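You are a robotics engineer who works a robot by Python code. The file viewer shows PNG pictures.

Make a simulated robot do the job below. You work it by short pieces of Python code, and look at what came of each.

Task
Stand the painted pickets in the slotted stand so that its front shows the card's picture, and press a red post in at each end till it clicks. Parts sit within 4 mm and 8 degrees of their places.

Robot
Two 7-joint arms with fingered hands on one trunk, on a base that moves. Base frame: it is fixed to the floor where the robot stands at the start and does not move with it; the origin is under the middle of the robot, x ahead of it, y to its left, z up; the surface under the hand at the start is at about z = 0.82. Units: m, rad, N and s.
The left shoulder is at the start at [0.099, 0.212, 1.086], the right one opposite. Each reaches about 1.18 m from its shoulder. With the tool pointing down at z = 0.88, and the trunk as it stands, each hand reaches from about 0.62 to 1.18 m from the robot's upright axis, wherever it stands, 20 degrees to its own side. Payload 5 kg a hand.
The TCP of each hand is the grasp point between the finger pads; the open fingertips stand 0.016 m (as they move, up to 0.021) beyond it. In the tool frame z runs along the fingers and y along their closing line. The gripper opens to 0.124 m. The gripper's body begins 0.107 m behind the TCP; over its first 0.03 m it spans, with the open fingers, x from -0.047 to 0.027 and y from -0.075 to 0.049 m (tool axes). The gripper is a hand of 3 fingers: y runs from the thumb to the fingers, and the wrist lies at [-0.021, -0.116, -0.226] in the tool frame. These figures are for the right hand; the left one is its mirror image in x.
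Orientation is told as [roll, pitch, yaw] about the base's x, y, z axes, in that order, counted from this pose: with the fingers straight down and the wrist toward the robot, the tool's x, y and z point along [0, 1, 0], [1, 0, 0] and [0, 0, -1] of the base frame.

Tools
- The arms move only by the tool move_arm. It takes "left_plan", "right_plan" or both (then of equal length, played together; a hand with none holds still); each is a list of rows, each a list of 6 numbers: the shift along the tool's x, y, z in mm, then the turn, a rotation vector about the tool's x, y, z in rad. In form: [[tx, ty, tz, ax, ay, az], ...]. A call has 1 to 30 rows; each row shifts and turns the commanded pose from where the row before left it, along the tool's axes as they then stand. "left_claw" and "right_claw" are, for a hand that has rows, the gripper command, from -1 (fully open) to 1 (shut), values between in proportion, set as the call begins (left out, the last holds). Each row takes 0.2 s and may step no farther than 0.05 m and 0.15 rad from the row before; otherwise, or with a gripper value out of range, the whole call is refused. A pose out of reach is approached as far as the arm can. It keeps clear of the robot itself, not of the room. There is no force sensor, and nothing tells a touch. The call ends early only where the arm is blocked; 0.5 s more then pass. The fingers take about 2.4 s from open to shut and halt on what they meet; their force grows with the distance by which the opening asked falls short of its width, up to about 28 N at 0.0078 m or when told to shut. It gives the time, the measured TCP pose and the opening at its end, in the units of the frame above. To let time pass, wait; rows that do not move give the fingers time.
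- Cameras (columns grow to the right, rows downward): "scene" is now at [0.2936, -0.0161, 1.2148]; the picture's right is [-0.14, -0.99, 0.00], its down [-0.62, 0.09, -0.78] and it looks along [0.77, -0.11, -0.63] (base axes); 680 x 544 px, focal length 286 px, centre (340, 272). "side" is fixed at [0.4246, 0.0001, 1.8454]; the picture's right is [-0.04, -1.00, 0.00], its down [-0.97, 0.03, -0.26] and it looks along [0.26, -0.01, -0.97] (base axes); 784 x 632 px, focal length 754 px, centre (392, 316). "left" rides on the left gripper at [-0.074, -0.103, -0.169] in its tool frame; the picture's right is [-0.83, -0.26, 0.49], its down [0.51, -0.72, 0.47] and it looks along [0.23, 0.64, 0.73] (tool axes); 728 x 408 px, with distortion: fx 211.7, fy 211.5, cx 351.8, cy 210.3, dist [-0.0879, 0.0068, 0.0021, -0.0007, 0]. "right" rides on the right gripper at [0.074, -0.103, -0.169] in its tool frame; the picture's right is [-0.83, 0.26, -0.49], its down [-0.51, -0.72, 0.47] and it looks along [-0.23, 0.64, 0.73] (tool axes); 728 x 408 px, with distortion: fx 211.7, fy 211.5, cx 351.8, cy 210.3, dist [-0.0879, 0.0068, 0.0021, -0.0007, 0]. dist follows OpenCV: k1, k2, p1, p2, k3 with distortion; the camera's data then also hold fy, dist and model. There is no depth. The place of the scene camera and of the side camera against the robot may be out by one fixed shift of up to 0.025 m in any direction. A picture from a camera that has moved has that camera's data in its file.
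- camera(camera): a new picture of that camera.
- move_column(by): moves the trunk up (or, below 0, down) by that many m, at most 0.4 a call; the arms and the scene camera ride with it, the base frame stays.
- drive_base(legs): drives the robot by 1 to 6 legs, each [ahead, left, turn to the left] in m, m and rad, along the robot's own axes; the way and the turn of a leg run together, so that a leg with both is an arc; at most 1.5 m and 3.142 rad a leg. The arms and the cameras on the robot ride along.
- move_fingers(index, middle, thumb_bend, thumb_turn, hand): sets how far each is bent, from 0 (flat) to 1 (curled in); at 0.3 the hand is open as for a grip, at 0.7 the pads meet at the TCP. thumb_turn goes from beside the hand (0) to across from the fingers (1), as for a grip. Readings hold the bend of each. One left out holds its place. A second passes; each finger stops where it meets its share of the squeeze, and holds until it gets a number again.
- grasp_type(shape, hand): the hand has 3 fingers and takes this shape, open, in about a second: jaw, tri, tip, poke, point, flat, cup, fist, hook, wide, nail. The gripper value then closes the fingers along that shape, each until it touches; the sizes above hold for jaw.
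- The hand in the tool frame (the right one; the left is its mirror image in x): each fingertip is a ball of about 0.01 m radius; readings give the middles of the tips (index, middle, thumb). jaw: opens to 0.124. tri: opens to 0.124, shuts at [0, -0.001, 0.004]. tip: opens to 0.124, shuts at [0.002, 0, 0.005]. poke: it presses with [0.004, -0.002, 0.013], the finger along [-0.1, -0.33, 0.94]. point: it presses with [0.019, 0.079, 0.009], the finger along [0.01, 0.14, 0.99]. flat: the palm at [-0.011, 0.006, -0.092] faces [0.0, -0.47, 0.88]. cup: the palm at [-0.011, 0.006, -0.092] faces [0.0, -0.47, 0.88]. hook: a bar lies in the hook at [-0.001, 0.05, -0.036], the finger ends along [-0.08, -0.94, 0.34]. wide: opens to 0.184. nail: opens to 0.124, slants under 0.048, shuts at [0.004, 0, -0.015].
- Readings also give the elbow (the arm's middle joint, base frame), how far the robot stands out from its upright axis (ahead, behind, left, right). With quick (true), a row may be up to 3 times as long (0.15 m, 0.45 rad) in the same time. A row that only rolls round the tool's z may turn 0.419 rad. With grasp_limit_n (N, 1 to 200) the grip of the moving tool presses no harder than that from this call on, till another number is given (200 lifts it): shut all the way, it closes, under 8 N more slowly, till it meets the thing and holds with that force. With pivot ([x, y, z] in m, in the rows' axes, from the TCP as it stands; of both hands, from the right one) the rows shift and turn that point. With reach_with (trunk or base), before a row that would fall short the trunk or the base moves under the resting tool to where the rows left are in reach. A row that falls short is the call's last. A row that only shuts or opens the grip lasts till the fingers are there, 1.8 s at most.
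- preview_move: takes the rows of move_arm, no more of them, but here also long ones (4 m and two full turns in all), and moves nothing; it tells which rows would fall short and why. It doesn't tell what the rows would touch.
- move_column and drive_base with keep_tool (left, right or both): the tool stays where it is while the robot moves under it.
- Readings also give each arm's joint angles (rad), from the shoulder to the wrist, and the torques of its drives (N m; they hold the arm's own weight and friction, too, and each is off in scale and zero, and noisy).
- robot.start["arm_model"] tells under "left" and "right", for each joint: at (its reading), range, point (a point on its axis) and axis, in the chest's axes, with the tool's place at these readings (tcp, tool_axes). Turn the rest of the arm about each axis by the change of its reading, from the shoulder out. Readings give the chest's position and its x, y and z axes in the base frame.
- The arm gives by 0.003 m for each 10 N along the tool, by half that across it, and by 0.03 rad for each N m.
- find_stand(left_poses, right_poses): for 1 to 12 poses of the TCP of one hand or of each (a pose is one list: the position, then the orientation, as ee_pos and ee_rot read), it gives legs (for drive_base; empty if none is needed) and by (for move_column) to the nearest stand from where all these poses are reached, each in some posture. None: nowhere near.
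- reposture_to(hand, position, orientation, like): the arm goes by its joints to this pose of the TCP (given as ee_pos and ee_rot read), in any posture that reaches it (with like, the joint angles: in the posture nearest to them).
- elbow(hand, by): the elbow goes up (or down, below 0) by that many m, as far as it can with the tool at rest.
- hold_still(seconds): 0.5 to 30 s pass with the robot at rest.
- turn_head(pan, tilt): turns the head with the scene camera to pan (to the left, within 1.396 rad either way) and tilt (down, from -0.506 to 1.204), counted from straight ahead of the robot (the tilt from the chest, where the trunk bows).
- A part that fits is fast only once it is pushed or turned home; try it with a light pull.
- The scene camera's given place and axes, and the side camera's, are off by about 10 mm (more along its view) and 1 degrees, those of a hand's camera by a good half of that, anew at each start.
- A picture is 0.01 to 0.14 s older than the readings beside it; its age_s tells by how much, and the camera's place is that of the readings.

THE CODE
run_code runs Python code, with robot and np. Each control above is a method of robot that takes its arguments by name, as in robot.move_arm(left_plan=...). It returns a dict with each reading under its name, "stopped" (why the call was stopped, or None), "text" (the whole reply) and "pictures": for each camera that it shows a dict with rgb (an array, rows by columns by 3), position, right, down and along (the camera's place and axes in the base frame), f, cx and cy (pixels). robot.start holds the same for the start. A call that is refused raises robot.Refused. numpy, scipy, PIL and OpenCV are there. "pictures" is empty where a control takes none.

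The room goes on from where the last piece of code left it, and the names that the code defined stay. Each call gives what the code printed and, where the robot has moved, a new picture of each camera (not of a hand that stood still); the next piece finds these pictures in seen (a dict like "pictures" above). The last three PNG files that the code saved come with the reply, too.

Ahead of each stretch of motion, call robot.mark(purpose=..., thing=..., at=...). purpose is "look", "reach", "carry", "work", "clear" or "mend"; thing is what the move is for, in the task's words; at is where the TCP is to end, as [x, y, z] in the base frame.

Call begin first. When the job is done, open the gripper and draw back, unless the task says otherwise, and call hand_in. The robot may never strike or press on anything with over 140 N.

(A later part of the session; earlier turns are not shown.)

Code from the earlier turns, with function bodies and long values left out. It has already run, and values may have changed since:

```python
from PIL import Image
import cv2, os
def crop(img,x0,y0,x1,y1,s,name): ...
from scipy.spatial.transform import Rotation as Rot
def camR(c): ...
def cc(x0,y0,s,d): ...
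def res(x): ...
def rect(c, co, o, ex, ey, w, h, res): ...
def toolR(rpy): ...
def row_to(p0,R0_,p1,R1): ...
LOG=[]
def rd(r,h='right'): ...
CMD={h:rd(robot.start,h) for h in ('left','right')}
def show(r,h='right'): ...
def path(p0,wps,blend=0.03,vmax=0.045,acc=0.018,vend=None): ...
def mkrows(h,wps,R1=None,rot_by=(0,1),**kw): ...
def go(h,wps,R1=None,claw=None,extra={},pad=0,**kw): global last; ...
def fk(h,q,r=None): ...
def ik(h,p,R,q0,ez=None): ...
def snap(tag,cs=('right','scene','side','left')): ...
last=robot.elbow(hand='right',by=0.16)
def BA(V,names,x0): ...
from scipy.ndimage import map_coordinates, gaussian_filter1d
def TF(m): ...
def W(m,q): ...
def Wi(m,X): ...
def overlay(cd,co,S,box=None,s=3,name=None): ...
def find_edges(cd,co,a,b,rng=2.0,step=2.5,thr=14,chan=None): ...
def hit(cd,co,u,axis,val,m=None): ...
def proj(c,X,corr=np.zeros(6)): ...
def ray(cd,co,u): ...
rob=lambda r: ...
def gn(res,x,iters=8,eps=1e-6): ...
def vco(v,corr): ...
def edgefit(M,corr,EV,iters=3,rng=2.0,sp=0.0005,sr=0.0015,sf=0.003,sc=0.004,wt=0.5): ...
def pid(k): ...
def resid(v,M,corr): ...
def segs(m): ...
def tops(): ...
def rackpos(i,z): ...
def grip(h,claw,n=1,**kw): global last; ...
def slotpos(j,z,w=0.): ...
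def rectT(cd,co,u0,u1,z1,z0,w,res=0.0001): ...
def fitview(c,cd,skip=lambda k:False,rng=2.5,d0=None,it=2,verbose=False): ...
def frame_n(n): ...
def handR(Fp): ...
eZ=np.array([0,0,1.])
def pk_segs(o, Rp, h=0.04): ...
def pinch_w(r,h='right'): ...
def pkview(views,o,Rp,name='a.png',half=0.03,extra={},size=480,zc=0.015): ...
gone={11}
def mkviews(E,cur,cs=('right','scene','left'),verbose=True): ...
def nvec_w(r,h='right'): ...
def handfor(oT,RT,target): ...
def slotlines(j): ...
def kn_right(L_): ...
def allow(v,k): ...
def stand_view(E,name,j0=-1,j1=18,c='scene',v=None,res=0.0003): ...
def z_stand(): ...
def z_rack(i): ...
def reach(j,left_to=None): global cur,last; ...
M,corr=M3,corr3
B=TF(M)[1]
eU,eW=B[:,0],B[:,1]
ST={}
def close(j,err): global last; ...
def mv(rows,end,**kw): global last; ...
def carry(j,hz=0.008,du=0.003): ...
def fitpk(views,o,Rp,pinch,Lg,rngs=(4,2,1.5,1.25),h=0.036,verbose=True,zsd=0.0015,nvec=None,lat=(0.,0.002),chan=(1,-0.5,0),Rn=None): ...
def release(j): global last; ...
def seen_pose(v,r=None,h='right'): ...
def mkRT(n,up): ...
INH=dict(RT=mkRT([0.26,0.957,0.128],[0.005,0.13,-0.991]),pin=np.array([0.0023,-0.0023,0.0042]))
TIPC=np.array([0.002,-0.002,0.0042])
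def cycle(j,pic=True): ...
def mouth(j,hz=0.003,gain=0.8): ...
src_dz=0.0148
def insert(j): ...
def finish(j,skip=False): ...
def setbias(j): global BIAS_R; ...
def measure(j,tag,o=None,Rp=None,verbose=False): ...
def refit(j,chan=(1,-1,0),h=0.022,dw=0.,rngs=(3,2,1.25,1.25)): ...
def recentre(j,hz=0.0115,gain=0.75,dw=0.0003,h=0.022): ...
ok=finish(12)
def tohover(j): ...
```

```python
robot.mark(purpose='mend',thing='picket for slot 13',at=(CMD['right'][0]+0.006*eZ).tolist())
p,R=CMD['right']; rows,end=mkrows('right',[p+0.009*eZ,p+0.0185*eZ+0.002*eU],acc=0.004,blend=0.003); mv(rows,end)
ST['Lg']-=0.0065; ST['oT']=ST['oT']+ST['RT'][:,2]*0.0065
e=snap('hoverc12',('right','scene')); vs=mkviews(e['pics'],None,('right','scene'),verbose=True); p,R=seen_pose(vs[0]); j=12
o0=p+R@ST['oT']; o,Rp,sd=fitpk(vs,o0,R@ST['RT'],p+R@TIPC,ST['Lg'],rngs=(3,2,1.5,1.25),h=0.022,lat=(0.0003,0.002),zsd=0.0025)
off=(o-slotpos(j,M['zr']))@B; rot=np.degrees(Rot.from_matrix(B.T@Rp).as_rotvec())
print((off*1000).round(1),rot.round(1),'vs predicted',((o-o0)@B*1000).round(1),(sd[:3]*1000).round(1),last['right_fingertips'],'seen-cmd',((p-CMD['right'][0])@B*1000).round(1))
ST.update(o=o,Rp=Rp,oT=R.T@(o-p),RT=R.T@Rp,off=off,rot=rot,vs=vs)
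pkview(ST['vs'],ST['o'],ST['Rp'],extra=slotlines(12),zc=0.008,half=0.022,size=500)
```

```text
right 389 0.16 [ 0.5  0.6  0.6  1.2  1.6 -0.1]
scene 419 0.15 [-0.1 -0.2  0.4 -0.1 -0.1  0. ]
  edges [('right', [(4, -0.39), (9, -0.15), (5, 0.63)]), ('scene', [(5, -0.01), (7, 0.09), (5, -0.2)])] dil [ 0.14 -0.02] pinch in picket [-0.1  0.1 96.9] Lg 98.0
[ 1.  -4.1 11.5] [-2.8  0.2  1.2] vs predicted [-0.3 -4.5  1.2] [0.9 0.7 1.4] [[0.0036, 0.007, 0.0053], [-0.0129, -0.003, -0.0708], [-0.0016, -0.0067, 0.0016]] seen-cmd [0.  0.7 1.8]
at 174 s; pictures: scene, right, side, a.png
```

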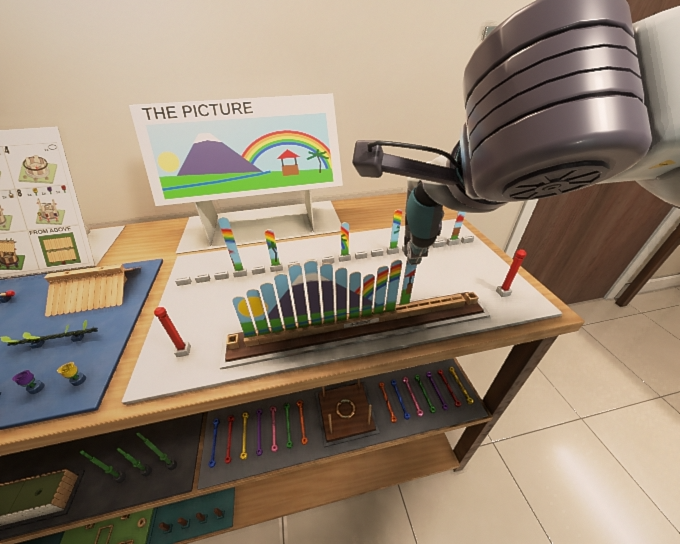

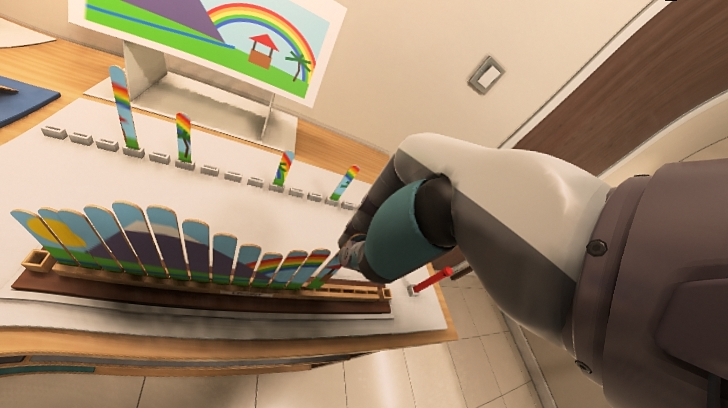

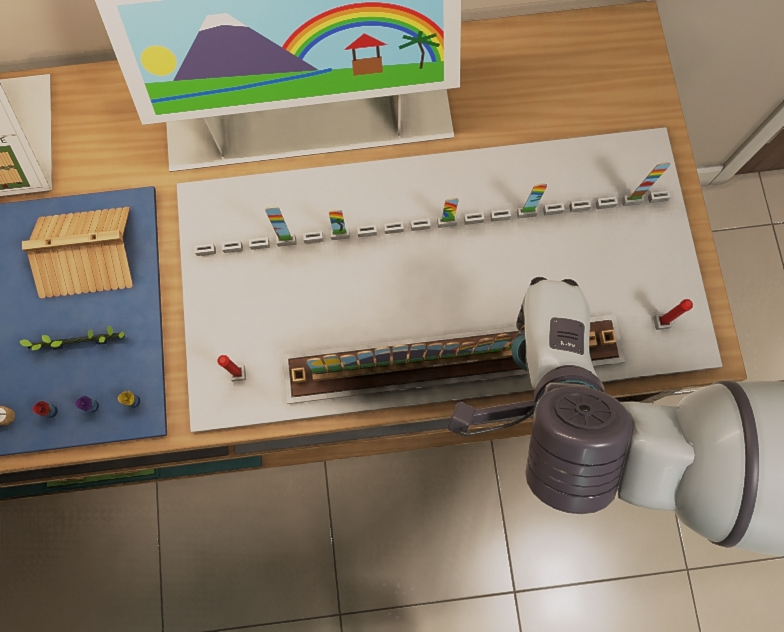

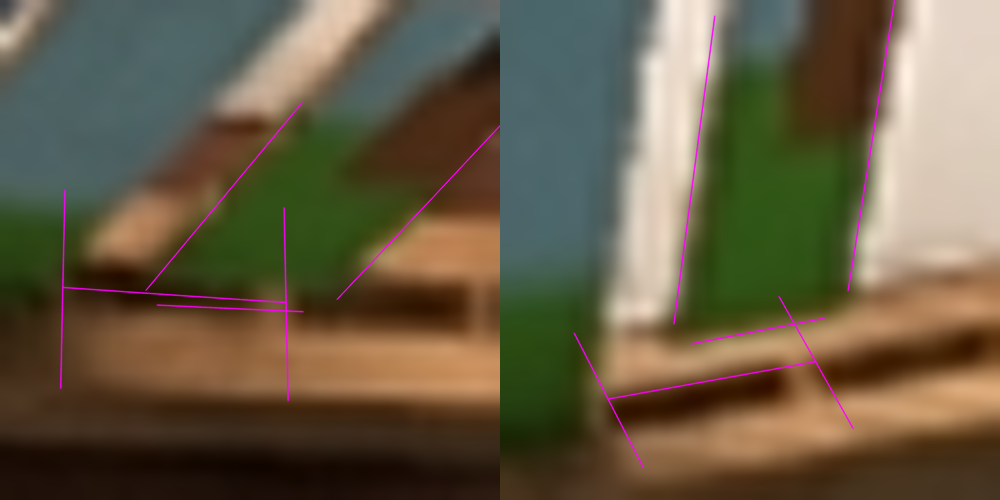

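```python
def green_edges(cd,co,a,b,rng,step=1.0):
    g=cd.setdefault('_g',cd['rgb'][...,1].astype(np.float32)-cd['rgb'][...,0].astype(np.float32))
    pa,pb=proj(cd,[a,b],co); n=int(max(2,np.linalg.norm(pb-pa)/step)); ts=(np.arange(n)+.5)/n
    p=proj(cd,a+ts[:,None]*(b-a),co); t=(pb-pa)/np.linalg.norm(pb-pa); nn=np.array([-t[1],t[0]]); ks=np.arange(-rng-3,rng+3.01,0.1); out=[]
    for j in range(n):
        q=p[j]-0.5+ks[:,None,None]*nn+np.array([-.5,0,.5])[None,:,None]*t
        pr=map_coordinates(g,[q[...,1],q[...,0]],order=1).mean(1)
        c=[i for i in range(30,len(ks)-31) if pr[i]>=10>pr[i+1]]
        if not c: continue
        i=c[0] if len(c)==1 else min(c,key=lambda i:abs(ks[i]))
        fg=pr[i-28:i-17].mean(); bg=pr[i+14:i+21].mean()
        if fg<22 or bg>3: continue
        lv=0.5*(fg+bg); c=[k for k in range(i-12,i+14) if pr[k]>=lv>pr[k+1]]
        if not c: continue
        k=c[0]; out.append((ts[j],p[j]+nn*(ks[k]+0.1*(pr[k]-lv)/(pr[k]-pr[k+1])),nn,fg-bg))
    return out
fe_grad=find_edges
def find_edges(cd,co,a,b,rng=2.0,step=2.5,thr=14,chan=None):
    if isinstance(chan,str) or chan==(1,-1,0): return green_edges(cd,co,a,b,rng)
    return fe_grad(cd,co,a,b,rng,step,thr,chan)
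tagd={L_['tag']:L_ for L_ in LOG}
def redo(tag,j,Lg,h=0.022,o0=None):
    L_=tagd[tag]; g0=set(gone); vs=mkviews(L_['pics'],None,('right','scene'),verbose=False); p,R=seen_pose(vs[0]); RT=INH['RT']; oT=INH['pin']-RT[:,2]*Lg
    o,Rp,sd=fitpk(vs,p+R@oT if o0 is None else o0,R@RT,p+R@TIPC,Lg,chan='g',h=h,rngs=(5,3,1.5,1.5),lat=(0.0003,0.002),verbose=False)
    print(tag,((o-slotpos(j,M['zr']))@B*1000).round(1),np.degrees(Rot.from_matrix(B.T@Rp).as_rotvec()).round(1),'inhand',(R.T@(o-p)*1000).round(1),[c[1] for c in ST['info']]); return vs,o,Rp
for j,Lg_ in [(8,.0906),(9,.0838),(10,.0929),(11,.0988)]:
    redo(f'hover{j}',j,Lg_); redo(f'mouth{j}',j,Lg_)
redo('hover12',12,.1045,o0=slotpos(12,M['zr']+0.013,-0.003)+0.007*eU); redo('hoverb12',12,.1045,o0=slotpos(12,M['zr']+0.011,0.001)+0.002*eU)
vs_,o_,Rp_=redo('mouth12',12,.1045,o0=slotpos(12,M['zr']+0.003)); pkview(vs_,o_,Rp_,'b.png',extra=slotlines(12),zc=0.005,half=0.018,size=450)
vs,o,Rp=redo('hoverc12',12,.0975,o0=slotpos(12,M['zr']+0.011,-0.002)+0.001*eU); pkview(vs,o,Rp,'a.png',extra=slotlines(12),zc=0.005,half=0.018,size=450)
```

```text
hover8 [ 2.2  2.  13.7] [ 0.8 -0.6  2.3] inhand [  1.  -13.4  94.1] [[(4, 0.15), (6, 0.16), (8, -0.13)], [(7, 0.04), (7, -0.11), (8, 0.2)]]
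mouth8 [0.2 0.3 2.3] [0.3 0.3 3.4] inhand [  1.3 -13.7  94.7] [[(3, 0.12), (6, 0.14), (8, -0.03)], [(7, 0.11), (6, -0.2), (8, 0.17)]]
hover9 [ 4.5  1.8 12. ] [ 0.4 -1.   2.6] inhand [  0.2 -12.7  88. ] [[(5, 0.04), (7, 0.19), (8, -0.13)], [(7, 0.07), (6, -0.31), (8, 0.38)]]
mouth9 [-2.2 -0.3  3.7] [0.3 0.5 4.2] inhand [  1.1 -13.5  87.4] [[(3, 0.19), (6, 0.11), (8, -0.05)], [(2, 0.17), (7, -0.12), (8, 0.18)]]
hover10 [ 4.5 -2.1 11.1] [-1.1 -0.7  3.2] inhand [ -0.3 -16.5  96.5] [[(4, 0.06), (6, 0.03), (8, -0.03)], [(7, 0.07), (6, -0.07), (8, 0.08)]]
mouth10 [-0.3  0.5  3.3] [ 0.2 -0.8  4.1] inhand [ -0.6 -16.3  97.3] [[(3, -0.06), (6, 0.06), (8, 0.06)], [(8, 0.22), (6, -0.85), (8, 0.11)]]
hover11 [ 1.4  1.8 13.3] [1.  0.3 3.2] inhand [  1.9 -14.9 102.5] [[(3, 0.13), (6, 0.13), (7, -0.12)], [(7, 0.01), (6, -0.12), (8, 0.23)]]
mouth11 [-0.8 -0.   2.1] [0.1 0.4 3.6] inhand [  2.4 -15.4 103.2] [[(3, 0.04), (6, 0.22), (7, -0.1)], [(5, 0.23), (6, -0.38), (8, 0.18)]]
hover12 [ 8.5 -2.9 12.5] [-1.7 -3.2  7.3] inhand [ -5.9 -18.3 107.4] [[(2, 0.56), (5, -0.0), (3, 0.13)], [(7, 0.21), (6, -0.02), (6, 0.13)]]
hoverb12 [ 3.2  2.  10.5] [ 0.3 -1.5  4.2] inhand [ -5.9 -17.6 107.9] [[(3, 0.26), (5, 0.09), (2, 0.02)], [(7, 0.1), (6, -0.18), (6, 0.41)]]
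mouth12 [ 0.6 -0.6  2. ] [-0.  -0.4 -0.1] inhand [ -5.8 -17.9 108.3] [[(3, 0.13), (6, 0.12), (3, -0.08)], [(8, 0.15), (6, -0.61), (6, 0.35)]]
hoverc12 [ 2.6 -1.8  9.9] [-1.3 -0.3  1.1] inhand [ -7.1 -18.7 100.8] [[(4, 0.09), (6, 0.03), (4, 0.23)], [(7, 0.36), (6, -0.12), (6, 0.15)]]
at 174 s; pictures: b.png, a.png
```

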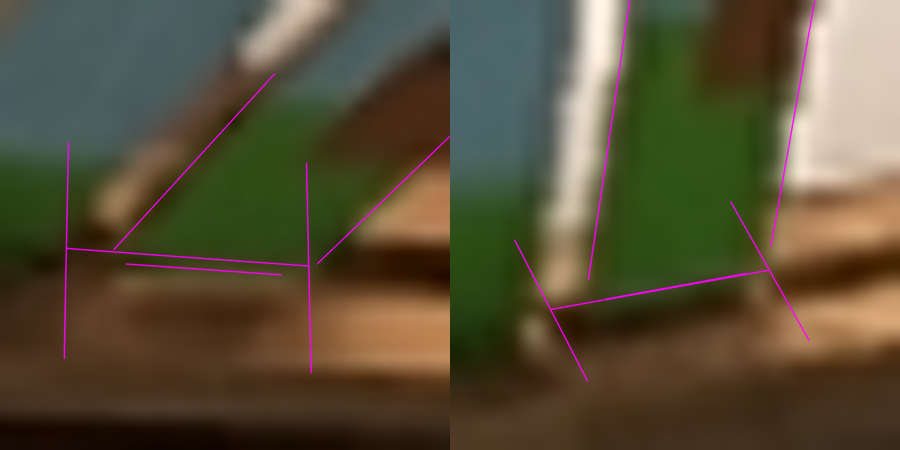

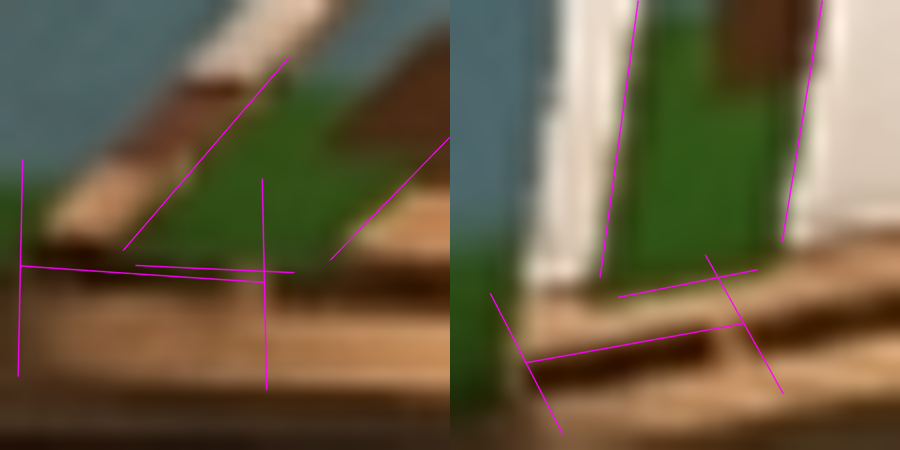

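```python
p,R=seen_pose(vs[0]); Rp=Rot.from_rotvec(np.radians(-1.5)*eZ).as_matrix()@Rp
ST.update(o=o,Rp=Rp,oT=R.T@(o-p),RT=R.T@Rp,vs=vs,Lg=0.0972)
def measure(j,tag,o=None,Rp=None,verbose=False):
    e=snap(f'{tag}{j}',('right','scene')); vs=mkviews(e['pics'],None,('right','scene'),verbose=False); p,R=seen_pose(vs[0]); kw=dict(lat=(0.0003,0.002),h=0.022,verbose=False)
    if tag=='hover':
        RT=INH['RT']; oT=INH['pin']-RT[:,2]*ST['Lg']
        o,Rp,sd=fitpk(vs,p+R@oT,R@RT,p+R@TIPC,ST['Lg'],chan='g',rngs=(6,3,1.5,1.5),**kw); info=ST['info']
        o2,Rp2,sd=fitpk(vs,o,Rot.from_rotvec(-0.045*eZ).as_matrix()@Rp,p+R@TIPC,ST['Lg'],rngs=(1.0,1.0),Rn=R@RT,**kw)
        y1,y2=[np.degrees(Rot.from_matrix(B.T@q).as_rotvec()[2]) for q in(Rp,Rp2)]; ST['info']=info; ST['dfit']=(o2-o)@B
        extra=f"2nd finder {(ST['dfit']*1000).round(1)} yaws {y1:.1f} {y2:.1f} edges {[[q[0] for q in c[1]] for c in info]}"
        Rp=Rot.from_rotvec(np.radians(0.5*(y1-2.8+y2)-y1)*eZ).as_matrix()@Rp
        if np.linalg.norm(o2-o)<0.0012: o=(o+o2)/2
        ST.update(oT=R.T@(o-p),RT=R.T@Rp,sd=sd)
    else:
        o,Rp=p+R@ST['oT'],R@ST['RT']; o2,Rp2,sd=fitpk(vs,o,Rp,p+R@TIPC,ST['Lg'],chan='g',rngs=(2.5,1.5,1.5),**kw)
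        ST['dfit']=(o2-o)@B; extra=f"refit differs {(ST['dfit']*1000).round(1)}"
    off=(o-slotpos(j,M['zr']))@B; ST.update(o=o,Rp=Rp,vs=vs,off=off,rot=np.degrees(Rot.from_matrix(B.T@Rp).as_rotvec()))
    print(f'{tag} {j}: t',last['time'],last['stopped'],'foot uwz mm',(off*1000).round(1),'rot deg',ST['rot'].round(1),extra,'seen-cmd',((p-CMD['right'][0])@B*1000).round(1),'elb z',last['right_elbow'][2])
    return off
FF=np.array([0.0012,0.0002])
robot.mark(purpose='carry',thing='picket for slot 13',at=(CMD['right'][0]-0.025*eZ).tolist())
off=mouth(12); pkview(ST['vs'],ST['o'],ST['Rp'],'b.png',extra=slotlines(12),zc=0.005,half=0.018,size=450)
```

```text
mouth 12: t 175.5 None foot uwz mm [0.7 0.4 2.9] rot deg [-0.2 -0.2 -0.1] refit differs [-0.3 -0.3  0. ] seen-cmd [-0.7  0.8  1.7] elb z 1.1859
at 175 s; pictures: scene, right, side, b.png
```

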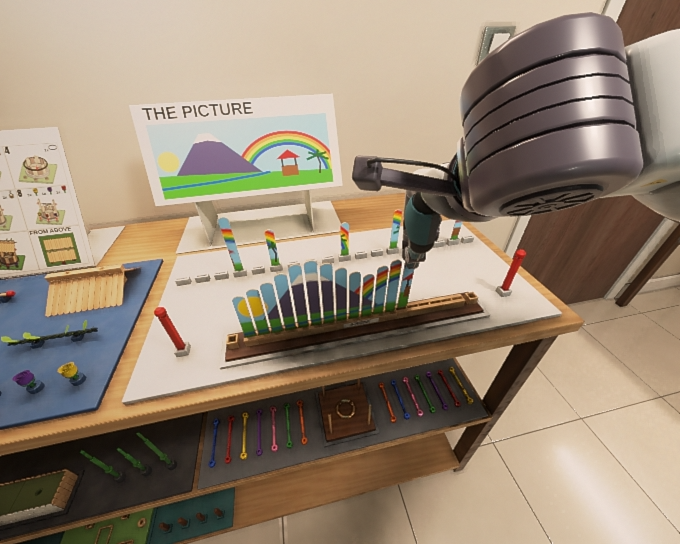

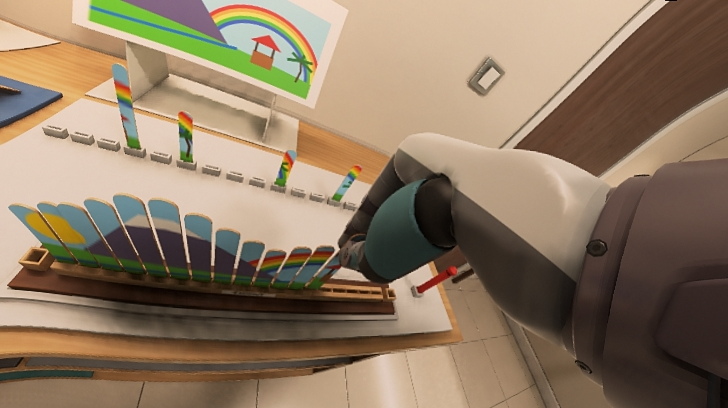

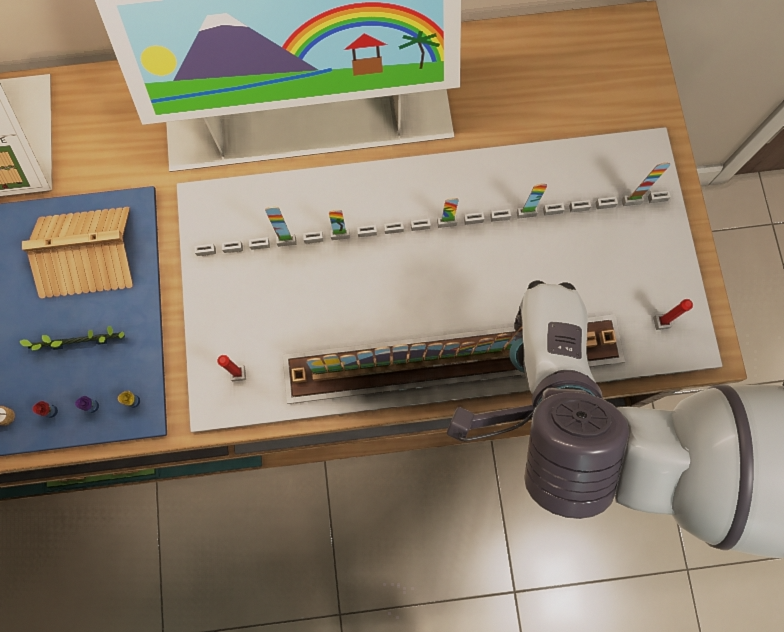

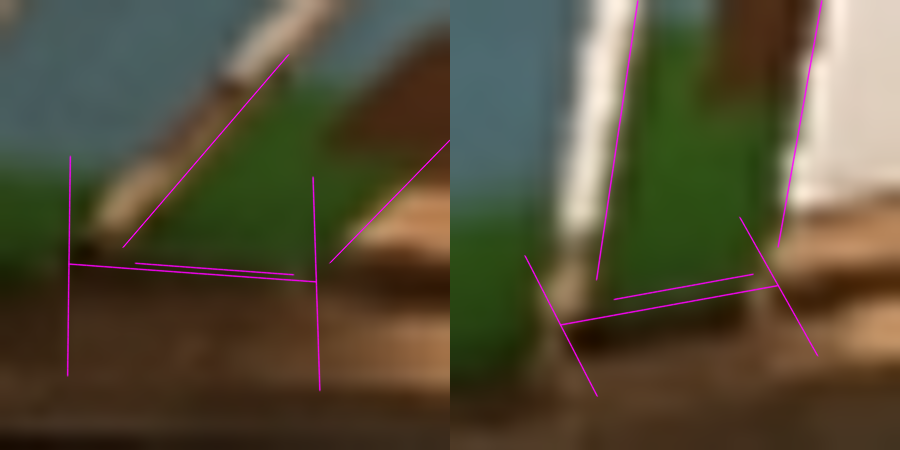

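```python
def incheck(j,tag):
    e=snap(f'{tag}{j}',('right','scene')); vs=mkviews(e['pics'],None,('right','scene'),verbose=False); p,R=seen_pose(vs[0])
    o=p+R@ST['oT']; Rp=R@ST['RT']; ST.update(vin=vs,oin=o,Rin=Rp)
    def face(v,o,Rp): return rect(v['cd'],vco(v,corr),o-Rp[:,1]*0.001-Rp[:,0]*0.006+Rp[:,2]*0.058,Rp[:,0],-Rp[:,2],0.012,0.04,0.00025).astype(np.float32)
    a=face(ST['vs'][1],ST['o'],ST['Rp']); b=face(vs[1],o,Rp); ch=lambda x:(x/x.sum(2,keepdims=True)).mean(1)
    a,b=ch(a),ch(b); n=len(a); sc=[np.abs(a[max(s_,0):n+min(s_,0)]-b[max(-s_,0):n+min(-s_,0)]).mean() for s_ in range(-70,71)]
    slip=float((np.argmin(sc)-70)*0.25); foot=(o-slotpos(j,M['zr']))@B
    print(f'{tag} {j}: t',last['time'],last['stopped'],'foot uwz mm',(foot*1000).round(1),'slip up mm',slip,'seen-cmd',((p-CMD['right'][0])@B*1000).round(1))
    return foot,slip
def steps(pts):
    p,R=CMD['right']; mv([[float(x) for x in row_to(a,R,b,R)] for a,b in zip([p]+pts,pts)],(pts[-1],R))
def insert(j,two=False):
    off=ST['off']; p,R=CMD['right']; c=-((off[0]-0.0005)*eU+off[1]*eW)*0.85; q=p+c-eZ*off[2]
    if two:
        steps([p+c-eZ*0.0008,q,q-eZ*0.003,q-eZ*0.006]); foot,slip=incheck(j,'part')
        if foot[2]*1000+max(slip,0)>-3.6: return foot,99
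        steps([q-eZ*0.011,q-eZ*src_dz])
    else: steps([p+c-eZ*0.0008,q-eZ*0.0005,q-eZ*0.006,q-eZ*0.0115,q-eZ*src_dz])
    return incheck(j,'in')
def finish(j,skip=False,two=False):
    off=ST['off'] if skip else mouth(j)
    off=off+np.clip(ST['dfit'],-0.0015,0.0015)*[0.5,0.5,0]; ST['off']=off
    if not(abs(off[0]-0.0005)<0.0023 and abs(off[1])<0.002 and np.abs(ST['dfit'][:2]).max()<0.002 and off[2]>0.001):
        print('CHECK at mouth'); pkview(ST['vs'],ST['o'],ST['Rp'],'b.png',extra=slotlines(j),zc=0.012,half=0.028,size=420); return False
    foot,slip=insert(j,two)
    if abs(slip)<2.6 and foot[2]<-0.012: release(j); return True
    print('CHECK in slot'); pkview(ST['vin'],ST['oin'],ST['Rin'],'b.png',extra=slotlines(j),zc=0.03,half=0.035,size=420); return False
ok=finish(12,True,True)
if ok: tohover(13)
```

```text
part 12: t 176.5 None foot uwz mm [ 0.6  0.  -5.4] slip up mm 0.75 seen-cmd [-0.9  0.7  2.3]
in 12: t 177.3 None foot uwz mm [  0.3   0.1 -13.7] slip up mm 0.0 seen-cmd [-1.1  0.8  2.8]
release 12: t 179.0 open 0.0246
reach 13: t 182.1 None picket-pinch uwz mm [ 1.1 -0.9 -0.1] cmd-meas [ 0.2 -1.5 -1.1] view d [-0.1  0.2  0.5 -1.9 -0.7 -1.8] elbow [0.3325, -0.6286, 1.1415] open 0.0247
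close 13: t 183.8 None tips [[2.3, 8.6, 5.2], [0.3, -6.6, 2.6]] dist 15.5
hover 13: t 187.1 None foot uwz mm [ 3.3  5.6 13.3] rot deg [ 1.4 -0.5  0.1] 2nd finder [-0.9 -1.1  0.5] yaws 2.9 0.0 edges [[3, 6, 2], [7, 6, 6]] seen-cmd [-0.7  2.1  2.2] elb z 1.1741
at 187 s; pictures: scene, right, side, a.png
```

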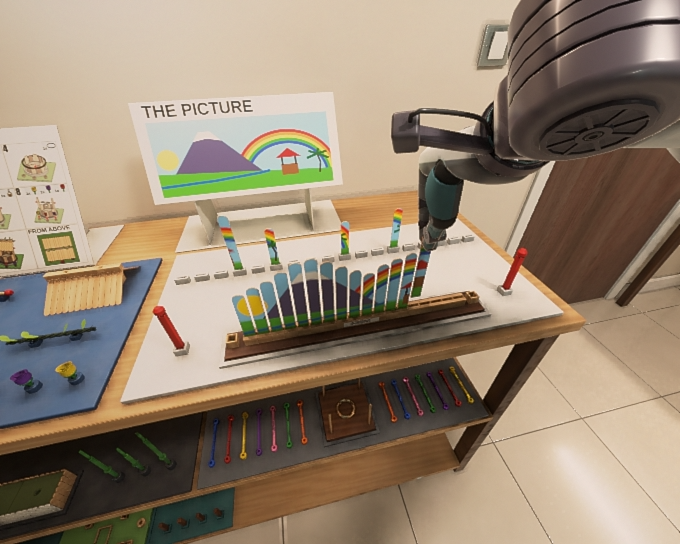

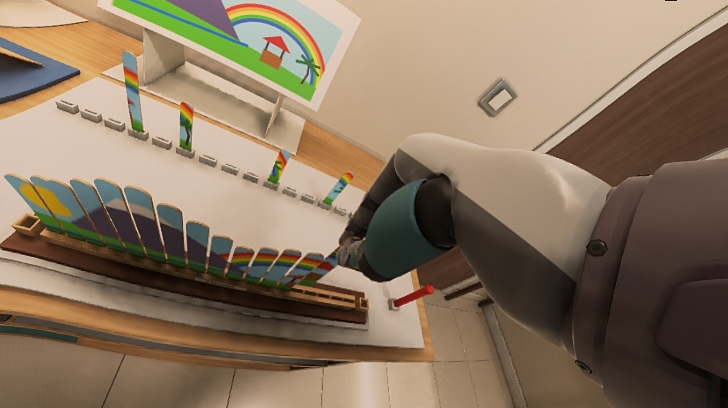

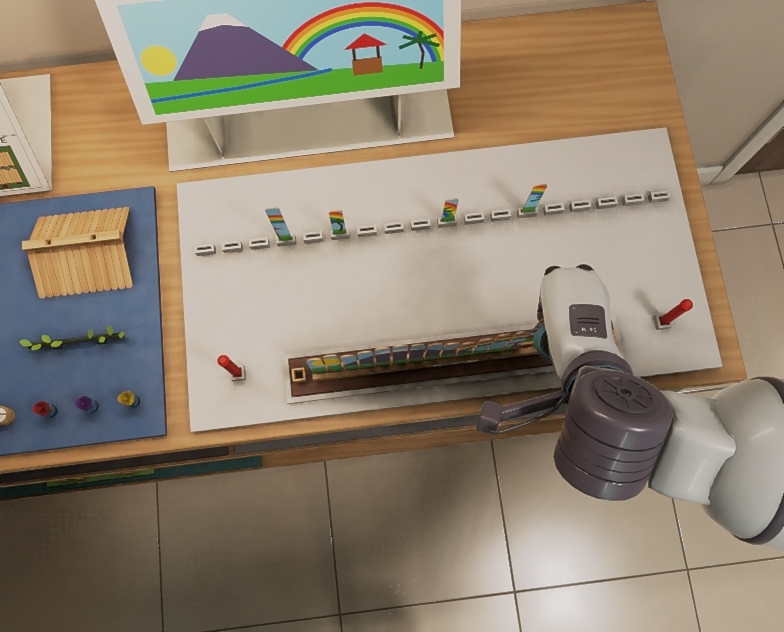

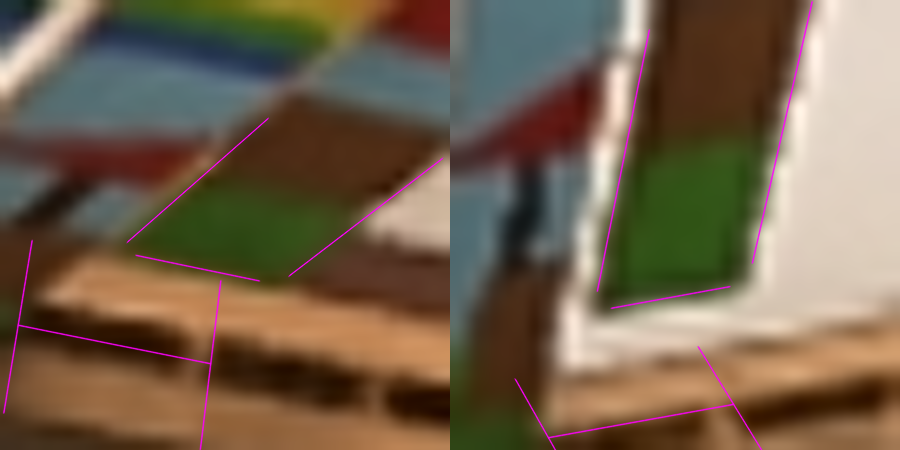

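```python
p,R=seen_pose(ST['vs'][0]); ST['o']=ST['o']+B@(ST['dfit']*0.5); ST['oT']=R.T@(ST['o']-p)
ok=finish(13,False,True)
BIAS_S=-B@np.array([-0.0008,0.001,0.001])
if ok: tohover(14)
```

```text
mouth 13: t 188.0 None foot uwz mm [ 1.  -0.3  4.4] rot deg [0.3 0.3 0.1] refit differs [-0.1  0.1 -0.5] seen-cmd [-0.1  1.6  3.5] elb z 1.1728
part 13: t 189.2 None foot uwz mm [-0.2 -0.7 -8. ] slip up mm 1.0 seen-cmd [-0.9  1.2  1.5]
in 13: t 189.8 None foot uwz mm [ -0.2  -0.9 -15.7] slip up mm 0.5 seen-cmd [-1.   0.9  2.7]
release 13: t 191.4 open 0.0251
reach 14: t 194.6 None picket-pinch uwz mm [ 2.2 -0.3 -1.3] cmd-meas [-0.  -1.2 -2.4] view d [-0.3  0.8  0.9  0.8 -0.3 -1. ] elbow [0.5594, -0.2956, 1.2005] open 0.0251
close 14: t 196.5 None tips [[5.2, 4.6, 3.7], [-0.4, -9.7, 2.4]] dist 15.4
hover 14: t 200.4 None foot uwz mm [ 0.6  1.7 13. ] rot deg [0.  0.7 1.4] 2nd finder [-0.4 -0.4  0.4] yaws 4.4 1.3 edges [[4, 6, 7], [7, 6, 8]] seen-cmd [-1.   2.8  1. ] elb z 1.1737
at 200 s; pictures: scene, right, side, a.png
```

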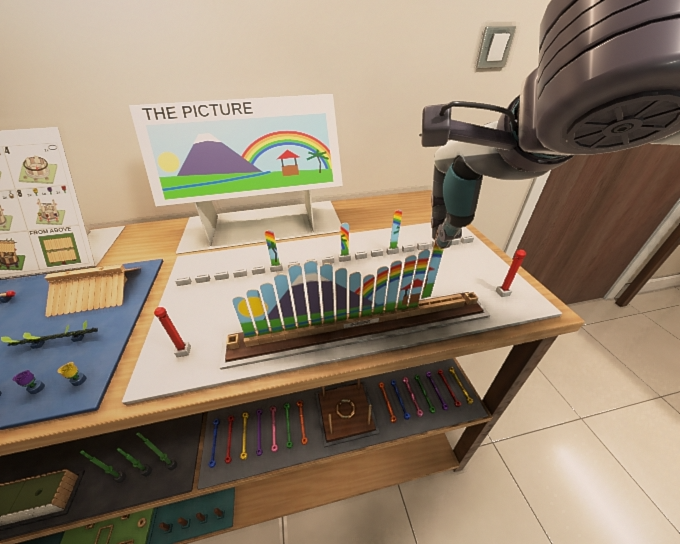

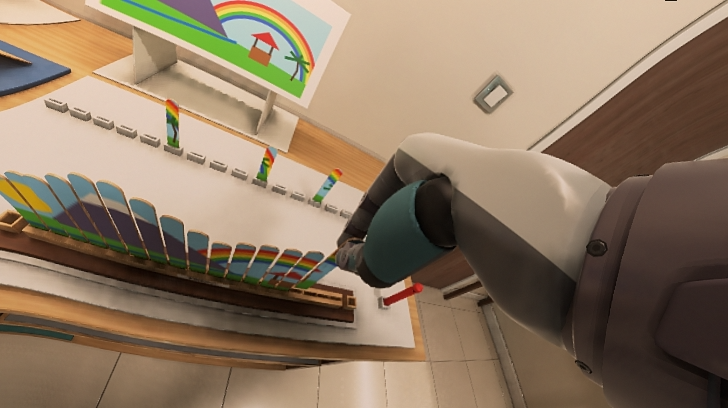

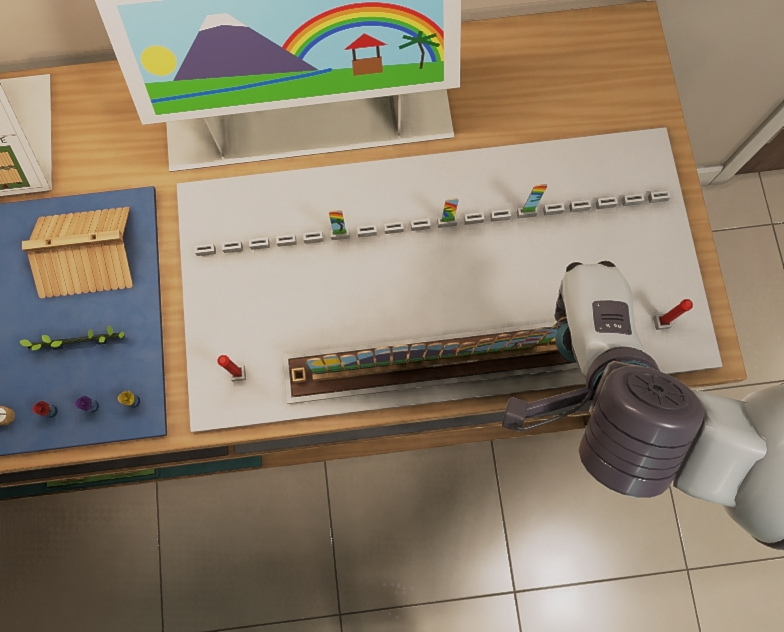

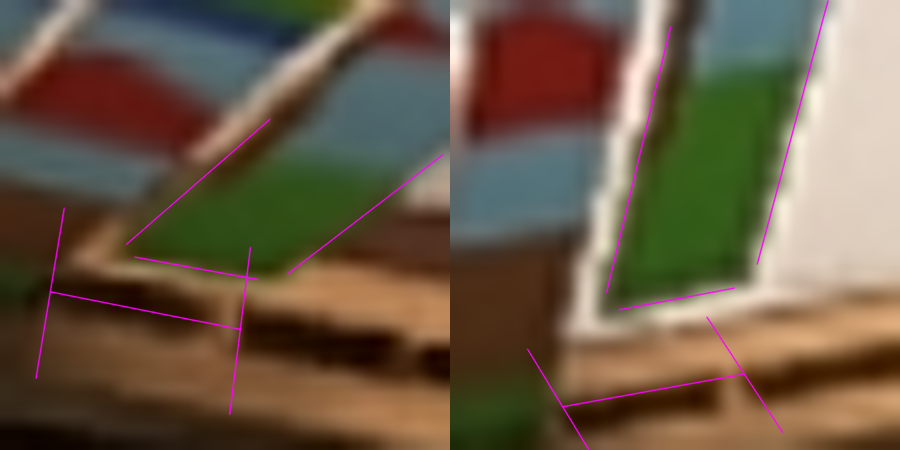

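```python
FF=np.array([0.0008,0.0003])
ok=finish(14)
if ok: tohover(15)
```

```text
mouth 14: t 201.5 None foot uwz mm [ 1.7 -1.2  3.9] rot deg [0.  0.  0.7] refit differs [ 1.6 -0.3 -0.8] seen-cmd [-0.4  1.4  1.9] elb z 1.1699
in 14: t 203.0 None foot uwz mm [-1.8  0.4 -9.9] slip up mm 5.75 seen-cmd [-2.1  1.4  6.8]
CHECK in slot
at 203 s; pictures: scene, right, side, b.png
```

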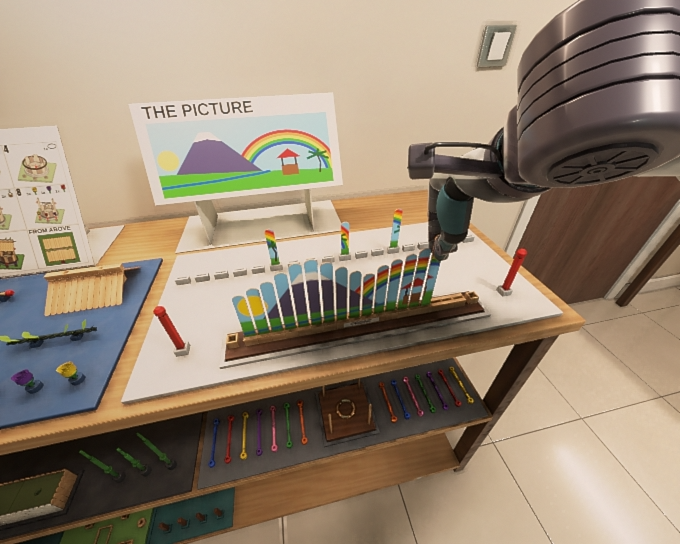

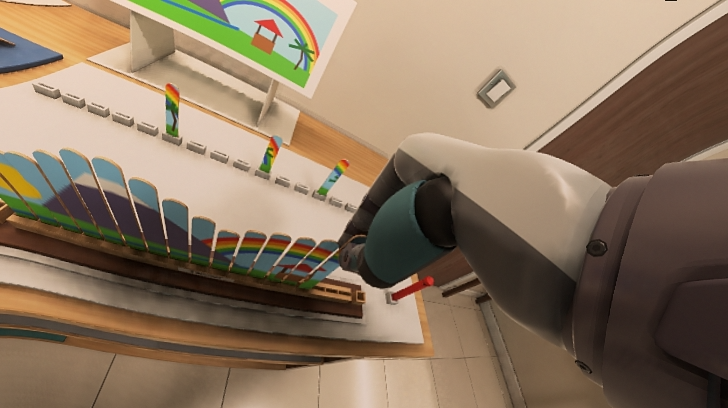

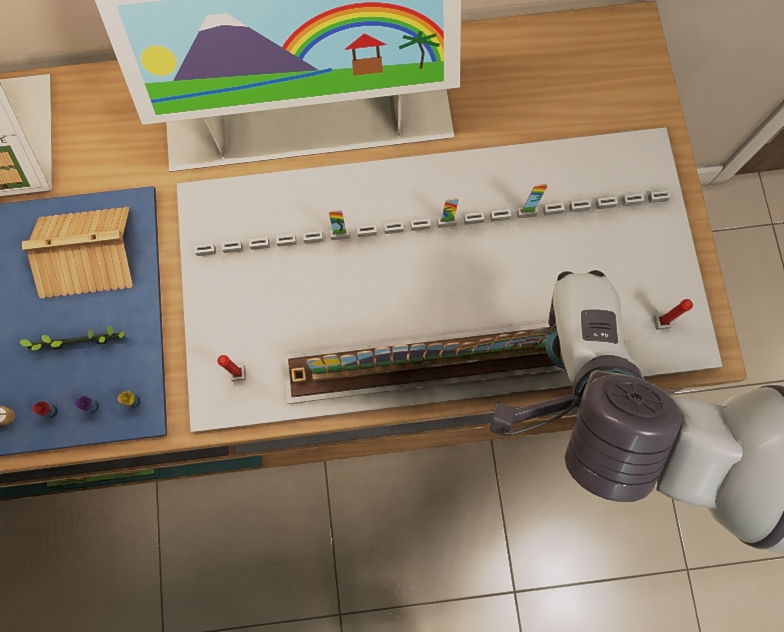

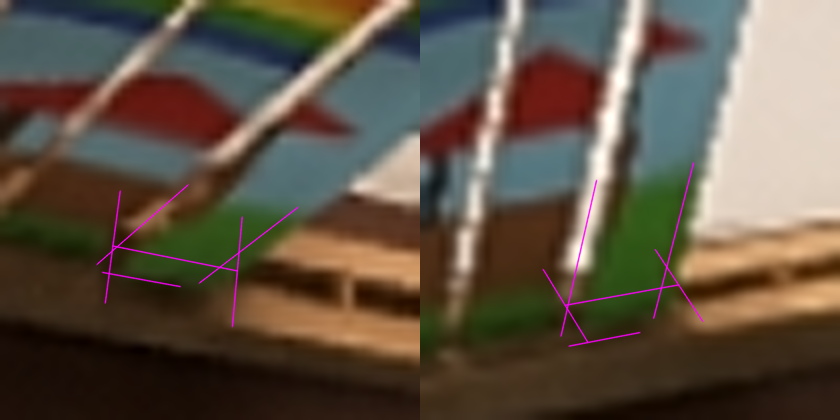

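```python
tagd={L_['tag']:L_ for L_ in LOG}
for t_ in('hover14','mouth14','in14','hoverb12','mouth12','in12'): print(t_,(np.array(tagd[t_]['r']['right_fingertips'])[[0,2]]*1000).round(1).tolist(),tagd[t_]['r']['right_joint torques'])
print(ST['Lg'])
vs_,o_,Rp_=redo('mouth14',14,ST['Lg'],o0=slotpos(14,M['zr']+0.003)); pkview(vs_,o_,Rp_,'a.png',extra=slotlines(14),zc=0.005,half=0.018,size=450)
vs_,o_,Rp_=redo('in14',14,ST['Lg']-0.009,o0=slotpos(14,M['zr'],-0.002)+0.002*eU); pkview(vs_,o_,Rp_,'b.png',extra=slotlines(14),zc=0.005,half=0.018,size=450)
Image.fromarray(np.hstack([cv2.resize(tagd[t_]['pics']['right']['rgb'][220:300,290:380],None,fx=5,fy=5,interpolation=cv2.INTER_CUBIC) for t_ in('hover14','mouth14','in14')])).save('c.png')
```

```text
hover14 [[4.4, 5.2, 4.7], [-0.2, -9.5, 1.0]] [24.09, -8.95, 16.88, -5.77, -1.39, -0.07, -0.06]
mouth14 [[3.7, 5.8, 5.1], [-0.2, -9.5, 1.0]] [24.02, -8.82, 16.42, -5.84, -1.43, -0.22, -0.15]
in14 [[3.7, 5.4, 4.0], [-3.4, -7.7, 1.6]] [19.27, -9.04, 10.7, -3.73, -0.02, 0.17, -0.35]
hoverb12 [[4.1, 5.6, 5.4], [-2.0, -7.8, 2.4]] [26.2, -9.31, 15.96, -5.78, -1.51, 0.17, -0.15]
mouth12 [[3.6, 7.0, 5.3], [-1.6, -6.7, 1.6]] [26.4, -7.91, 16.04, -4.86, -1.45, 0.2, -0.09]
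in12 [[3.6, 7.0, 5.3], [-1.6, -6.7, 1.6]] [25.27, -7.99, 14.87, -4.57, -1.4, 0.07, -0.05]
0.11702471669716782
mouth14 [ 3.3 -1.5  3.1] [-0.3 -0.8  2.3] inhand [  1.  -18.9 121. ] [[(3, 0.13), (6, 0.16), (7, -0.18)], [(7, 0.09), (6, -0.38), (8, 0.24)]]
in14 [-0.2 -1.9 -1.9] [-1.2 -0.7  3.6] inhand [  0.6 -19.6 111.9] [[(4, 0.07), (6, 0.16), (7, -0.07)], [(7, 0.08), (6, -0.33), (8, 0.19)]]
at 203 s; pictures: a.png, b.png, c.png
```

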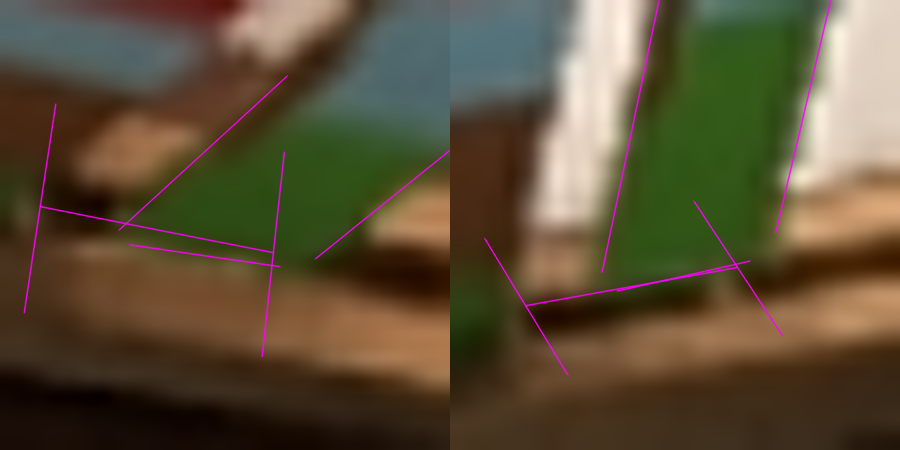

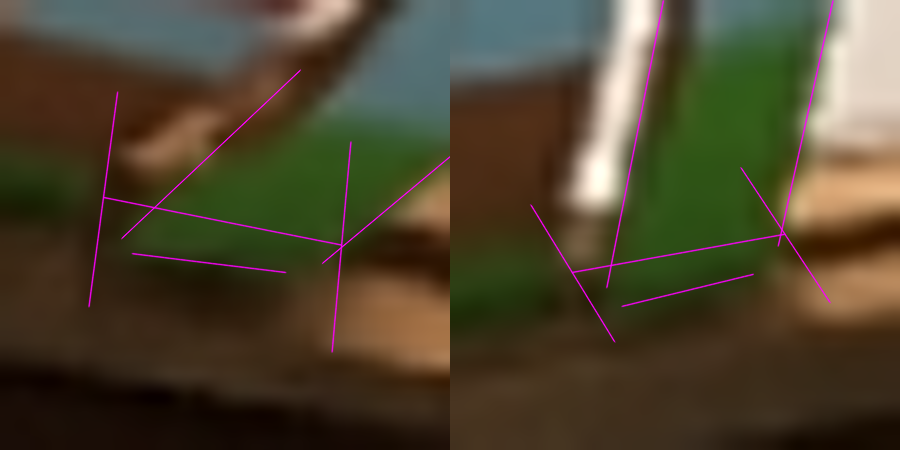

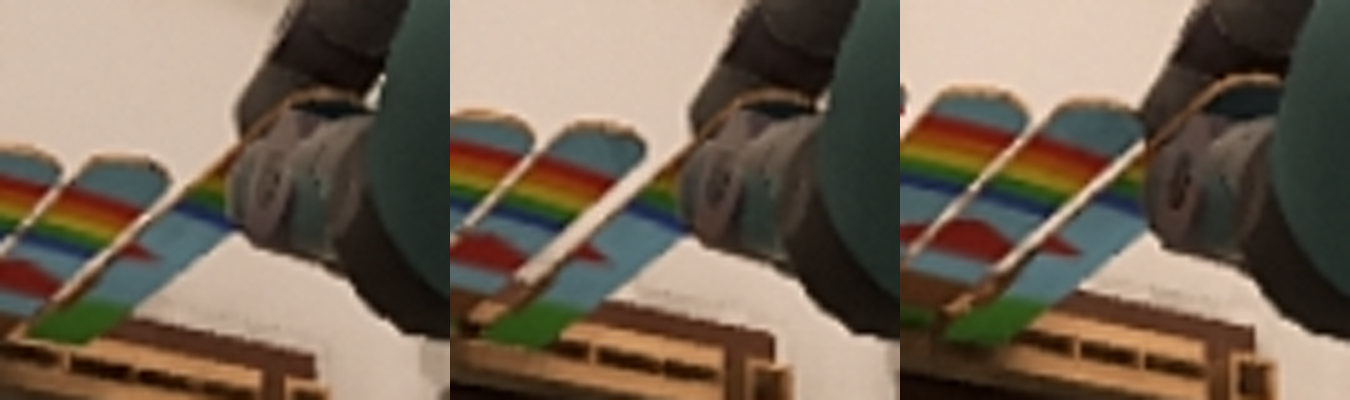

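```python
robot.mark(purpose='mend',thing='picket for slot 15',at=(CMD['right'][0]+0.011*eZ).tolist())
p,R=seen_pose(vs_[0]); ST.update(oT=R.T@(o_-p),RT=R.T@Rot.from_rotvec(-0.05*eZ).as_matrix()@Rp_,Lg=ST['Lg']-0.009)
def fresh(j,tag='fresh',pic=None):
    e=snap(f'{tag}{j}',('right','scene')); vs=mkviews(e['pics'],None,('right','scene'),verbose=False); p,R=seen_pose(vs[0]); o0=p+R@ST['oT']
    o,Rp,sd=fitpk(vs,o0,R@ST['RT'],p+R@TIPC,ST['Lg'],chan='g',rngs=(4,2.5,1.5,1.5),lat=(0.0003,0.002),h=0.022,verbose=False)
    Rp=Rot.from_rotvec(-0.04*eZ).as_matrix()@Rp
    off=(o-slotpos(j,M['zr']))@B; ST.update(o=o,Rp=Rp,vs=vs,off=off,oT=R.T@(o-p),RT=R.T@Rp,dfit=np.zeros(3),rot=np.degrees(Rot.from_matrix(B.T@Rp).as_rotvec()))
    print(f'{tag} {j}: t',last['time'],'foot uwz mm',(off*1000).round(1),'rot',ST['rot'].round(1),'vs predicted',((o-o0)@B*1000).round(1),'edges',[[q[0] for q in c[1]] for c in ST['info']],'seen-cmd',((p-CMD['right'][0])@B*1000).round(1))
    if pic: pkview(vs,o,Rp,pic,extra=slotlines(j),zc=0.005,half=0.018,size=400)
    return off
p=CMD['right'][0]; steps([p+0.003*eZ,p+0.008*eZ,p+0.0115*eZ+0.0015*eW])
off=fresh(14,pic='a.png')
```

```text
fresh 14: t 204.0 foot uwz mm [ 2.  -5.4  5.3] rot [-3.6 -1.   5.2] vs predicted [ 1.2 -4.   0.4] edges [[4, 6, 7], [7, 5, 8]] seen-cmd [-1.1  0.9  2.1]
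at 204 s; pictures: scene, right, side, a.png
```

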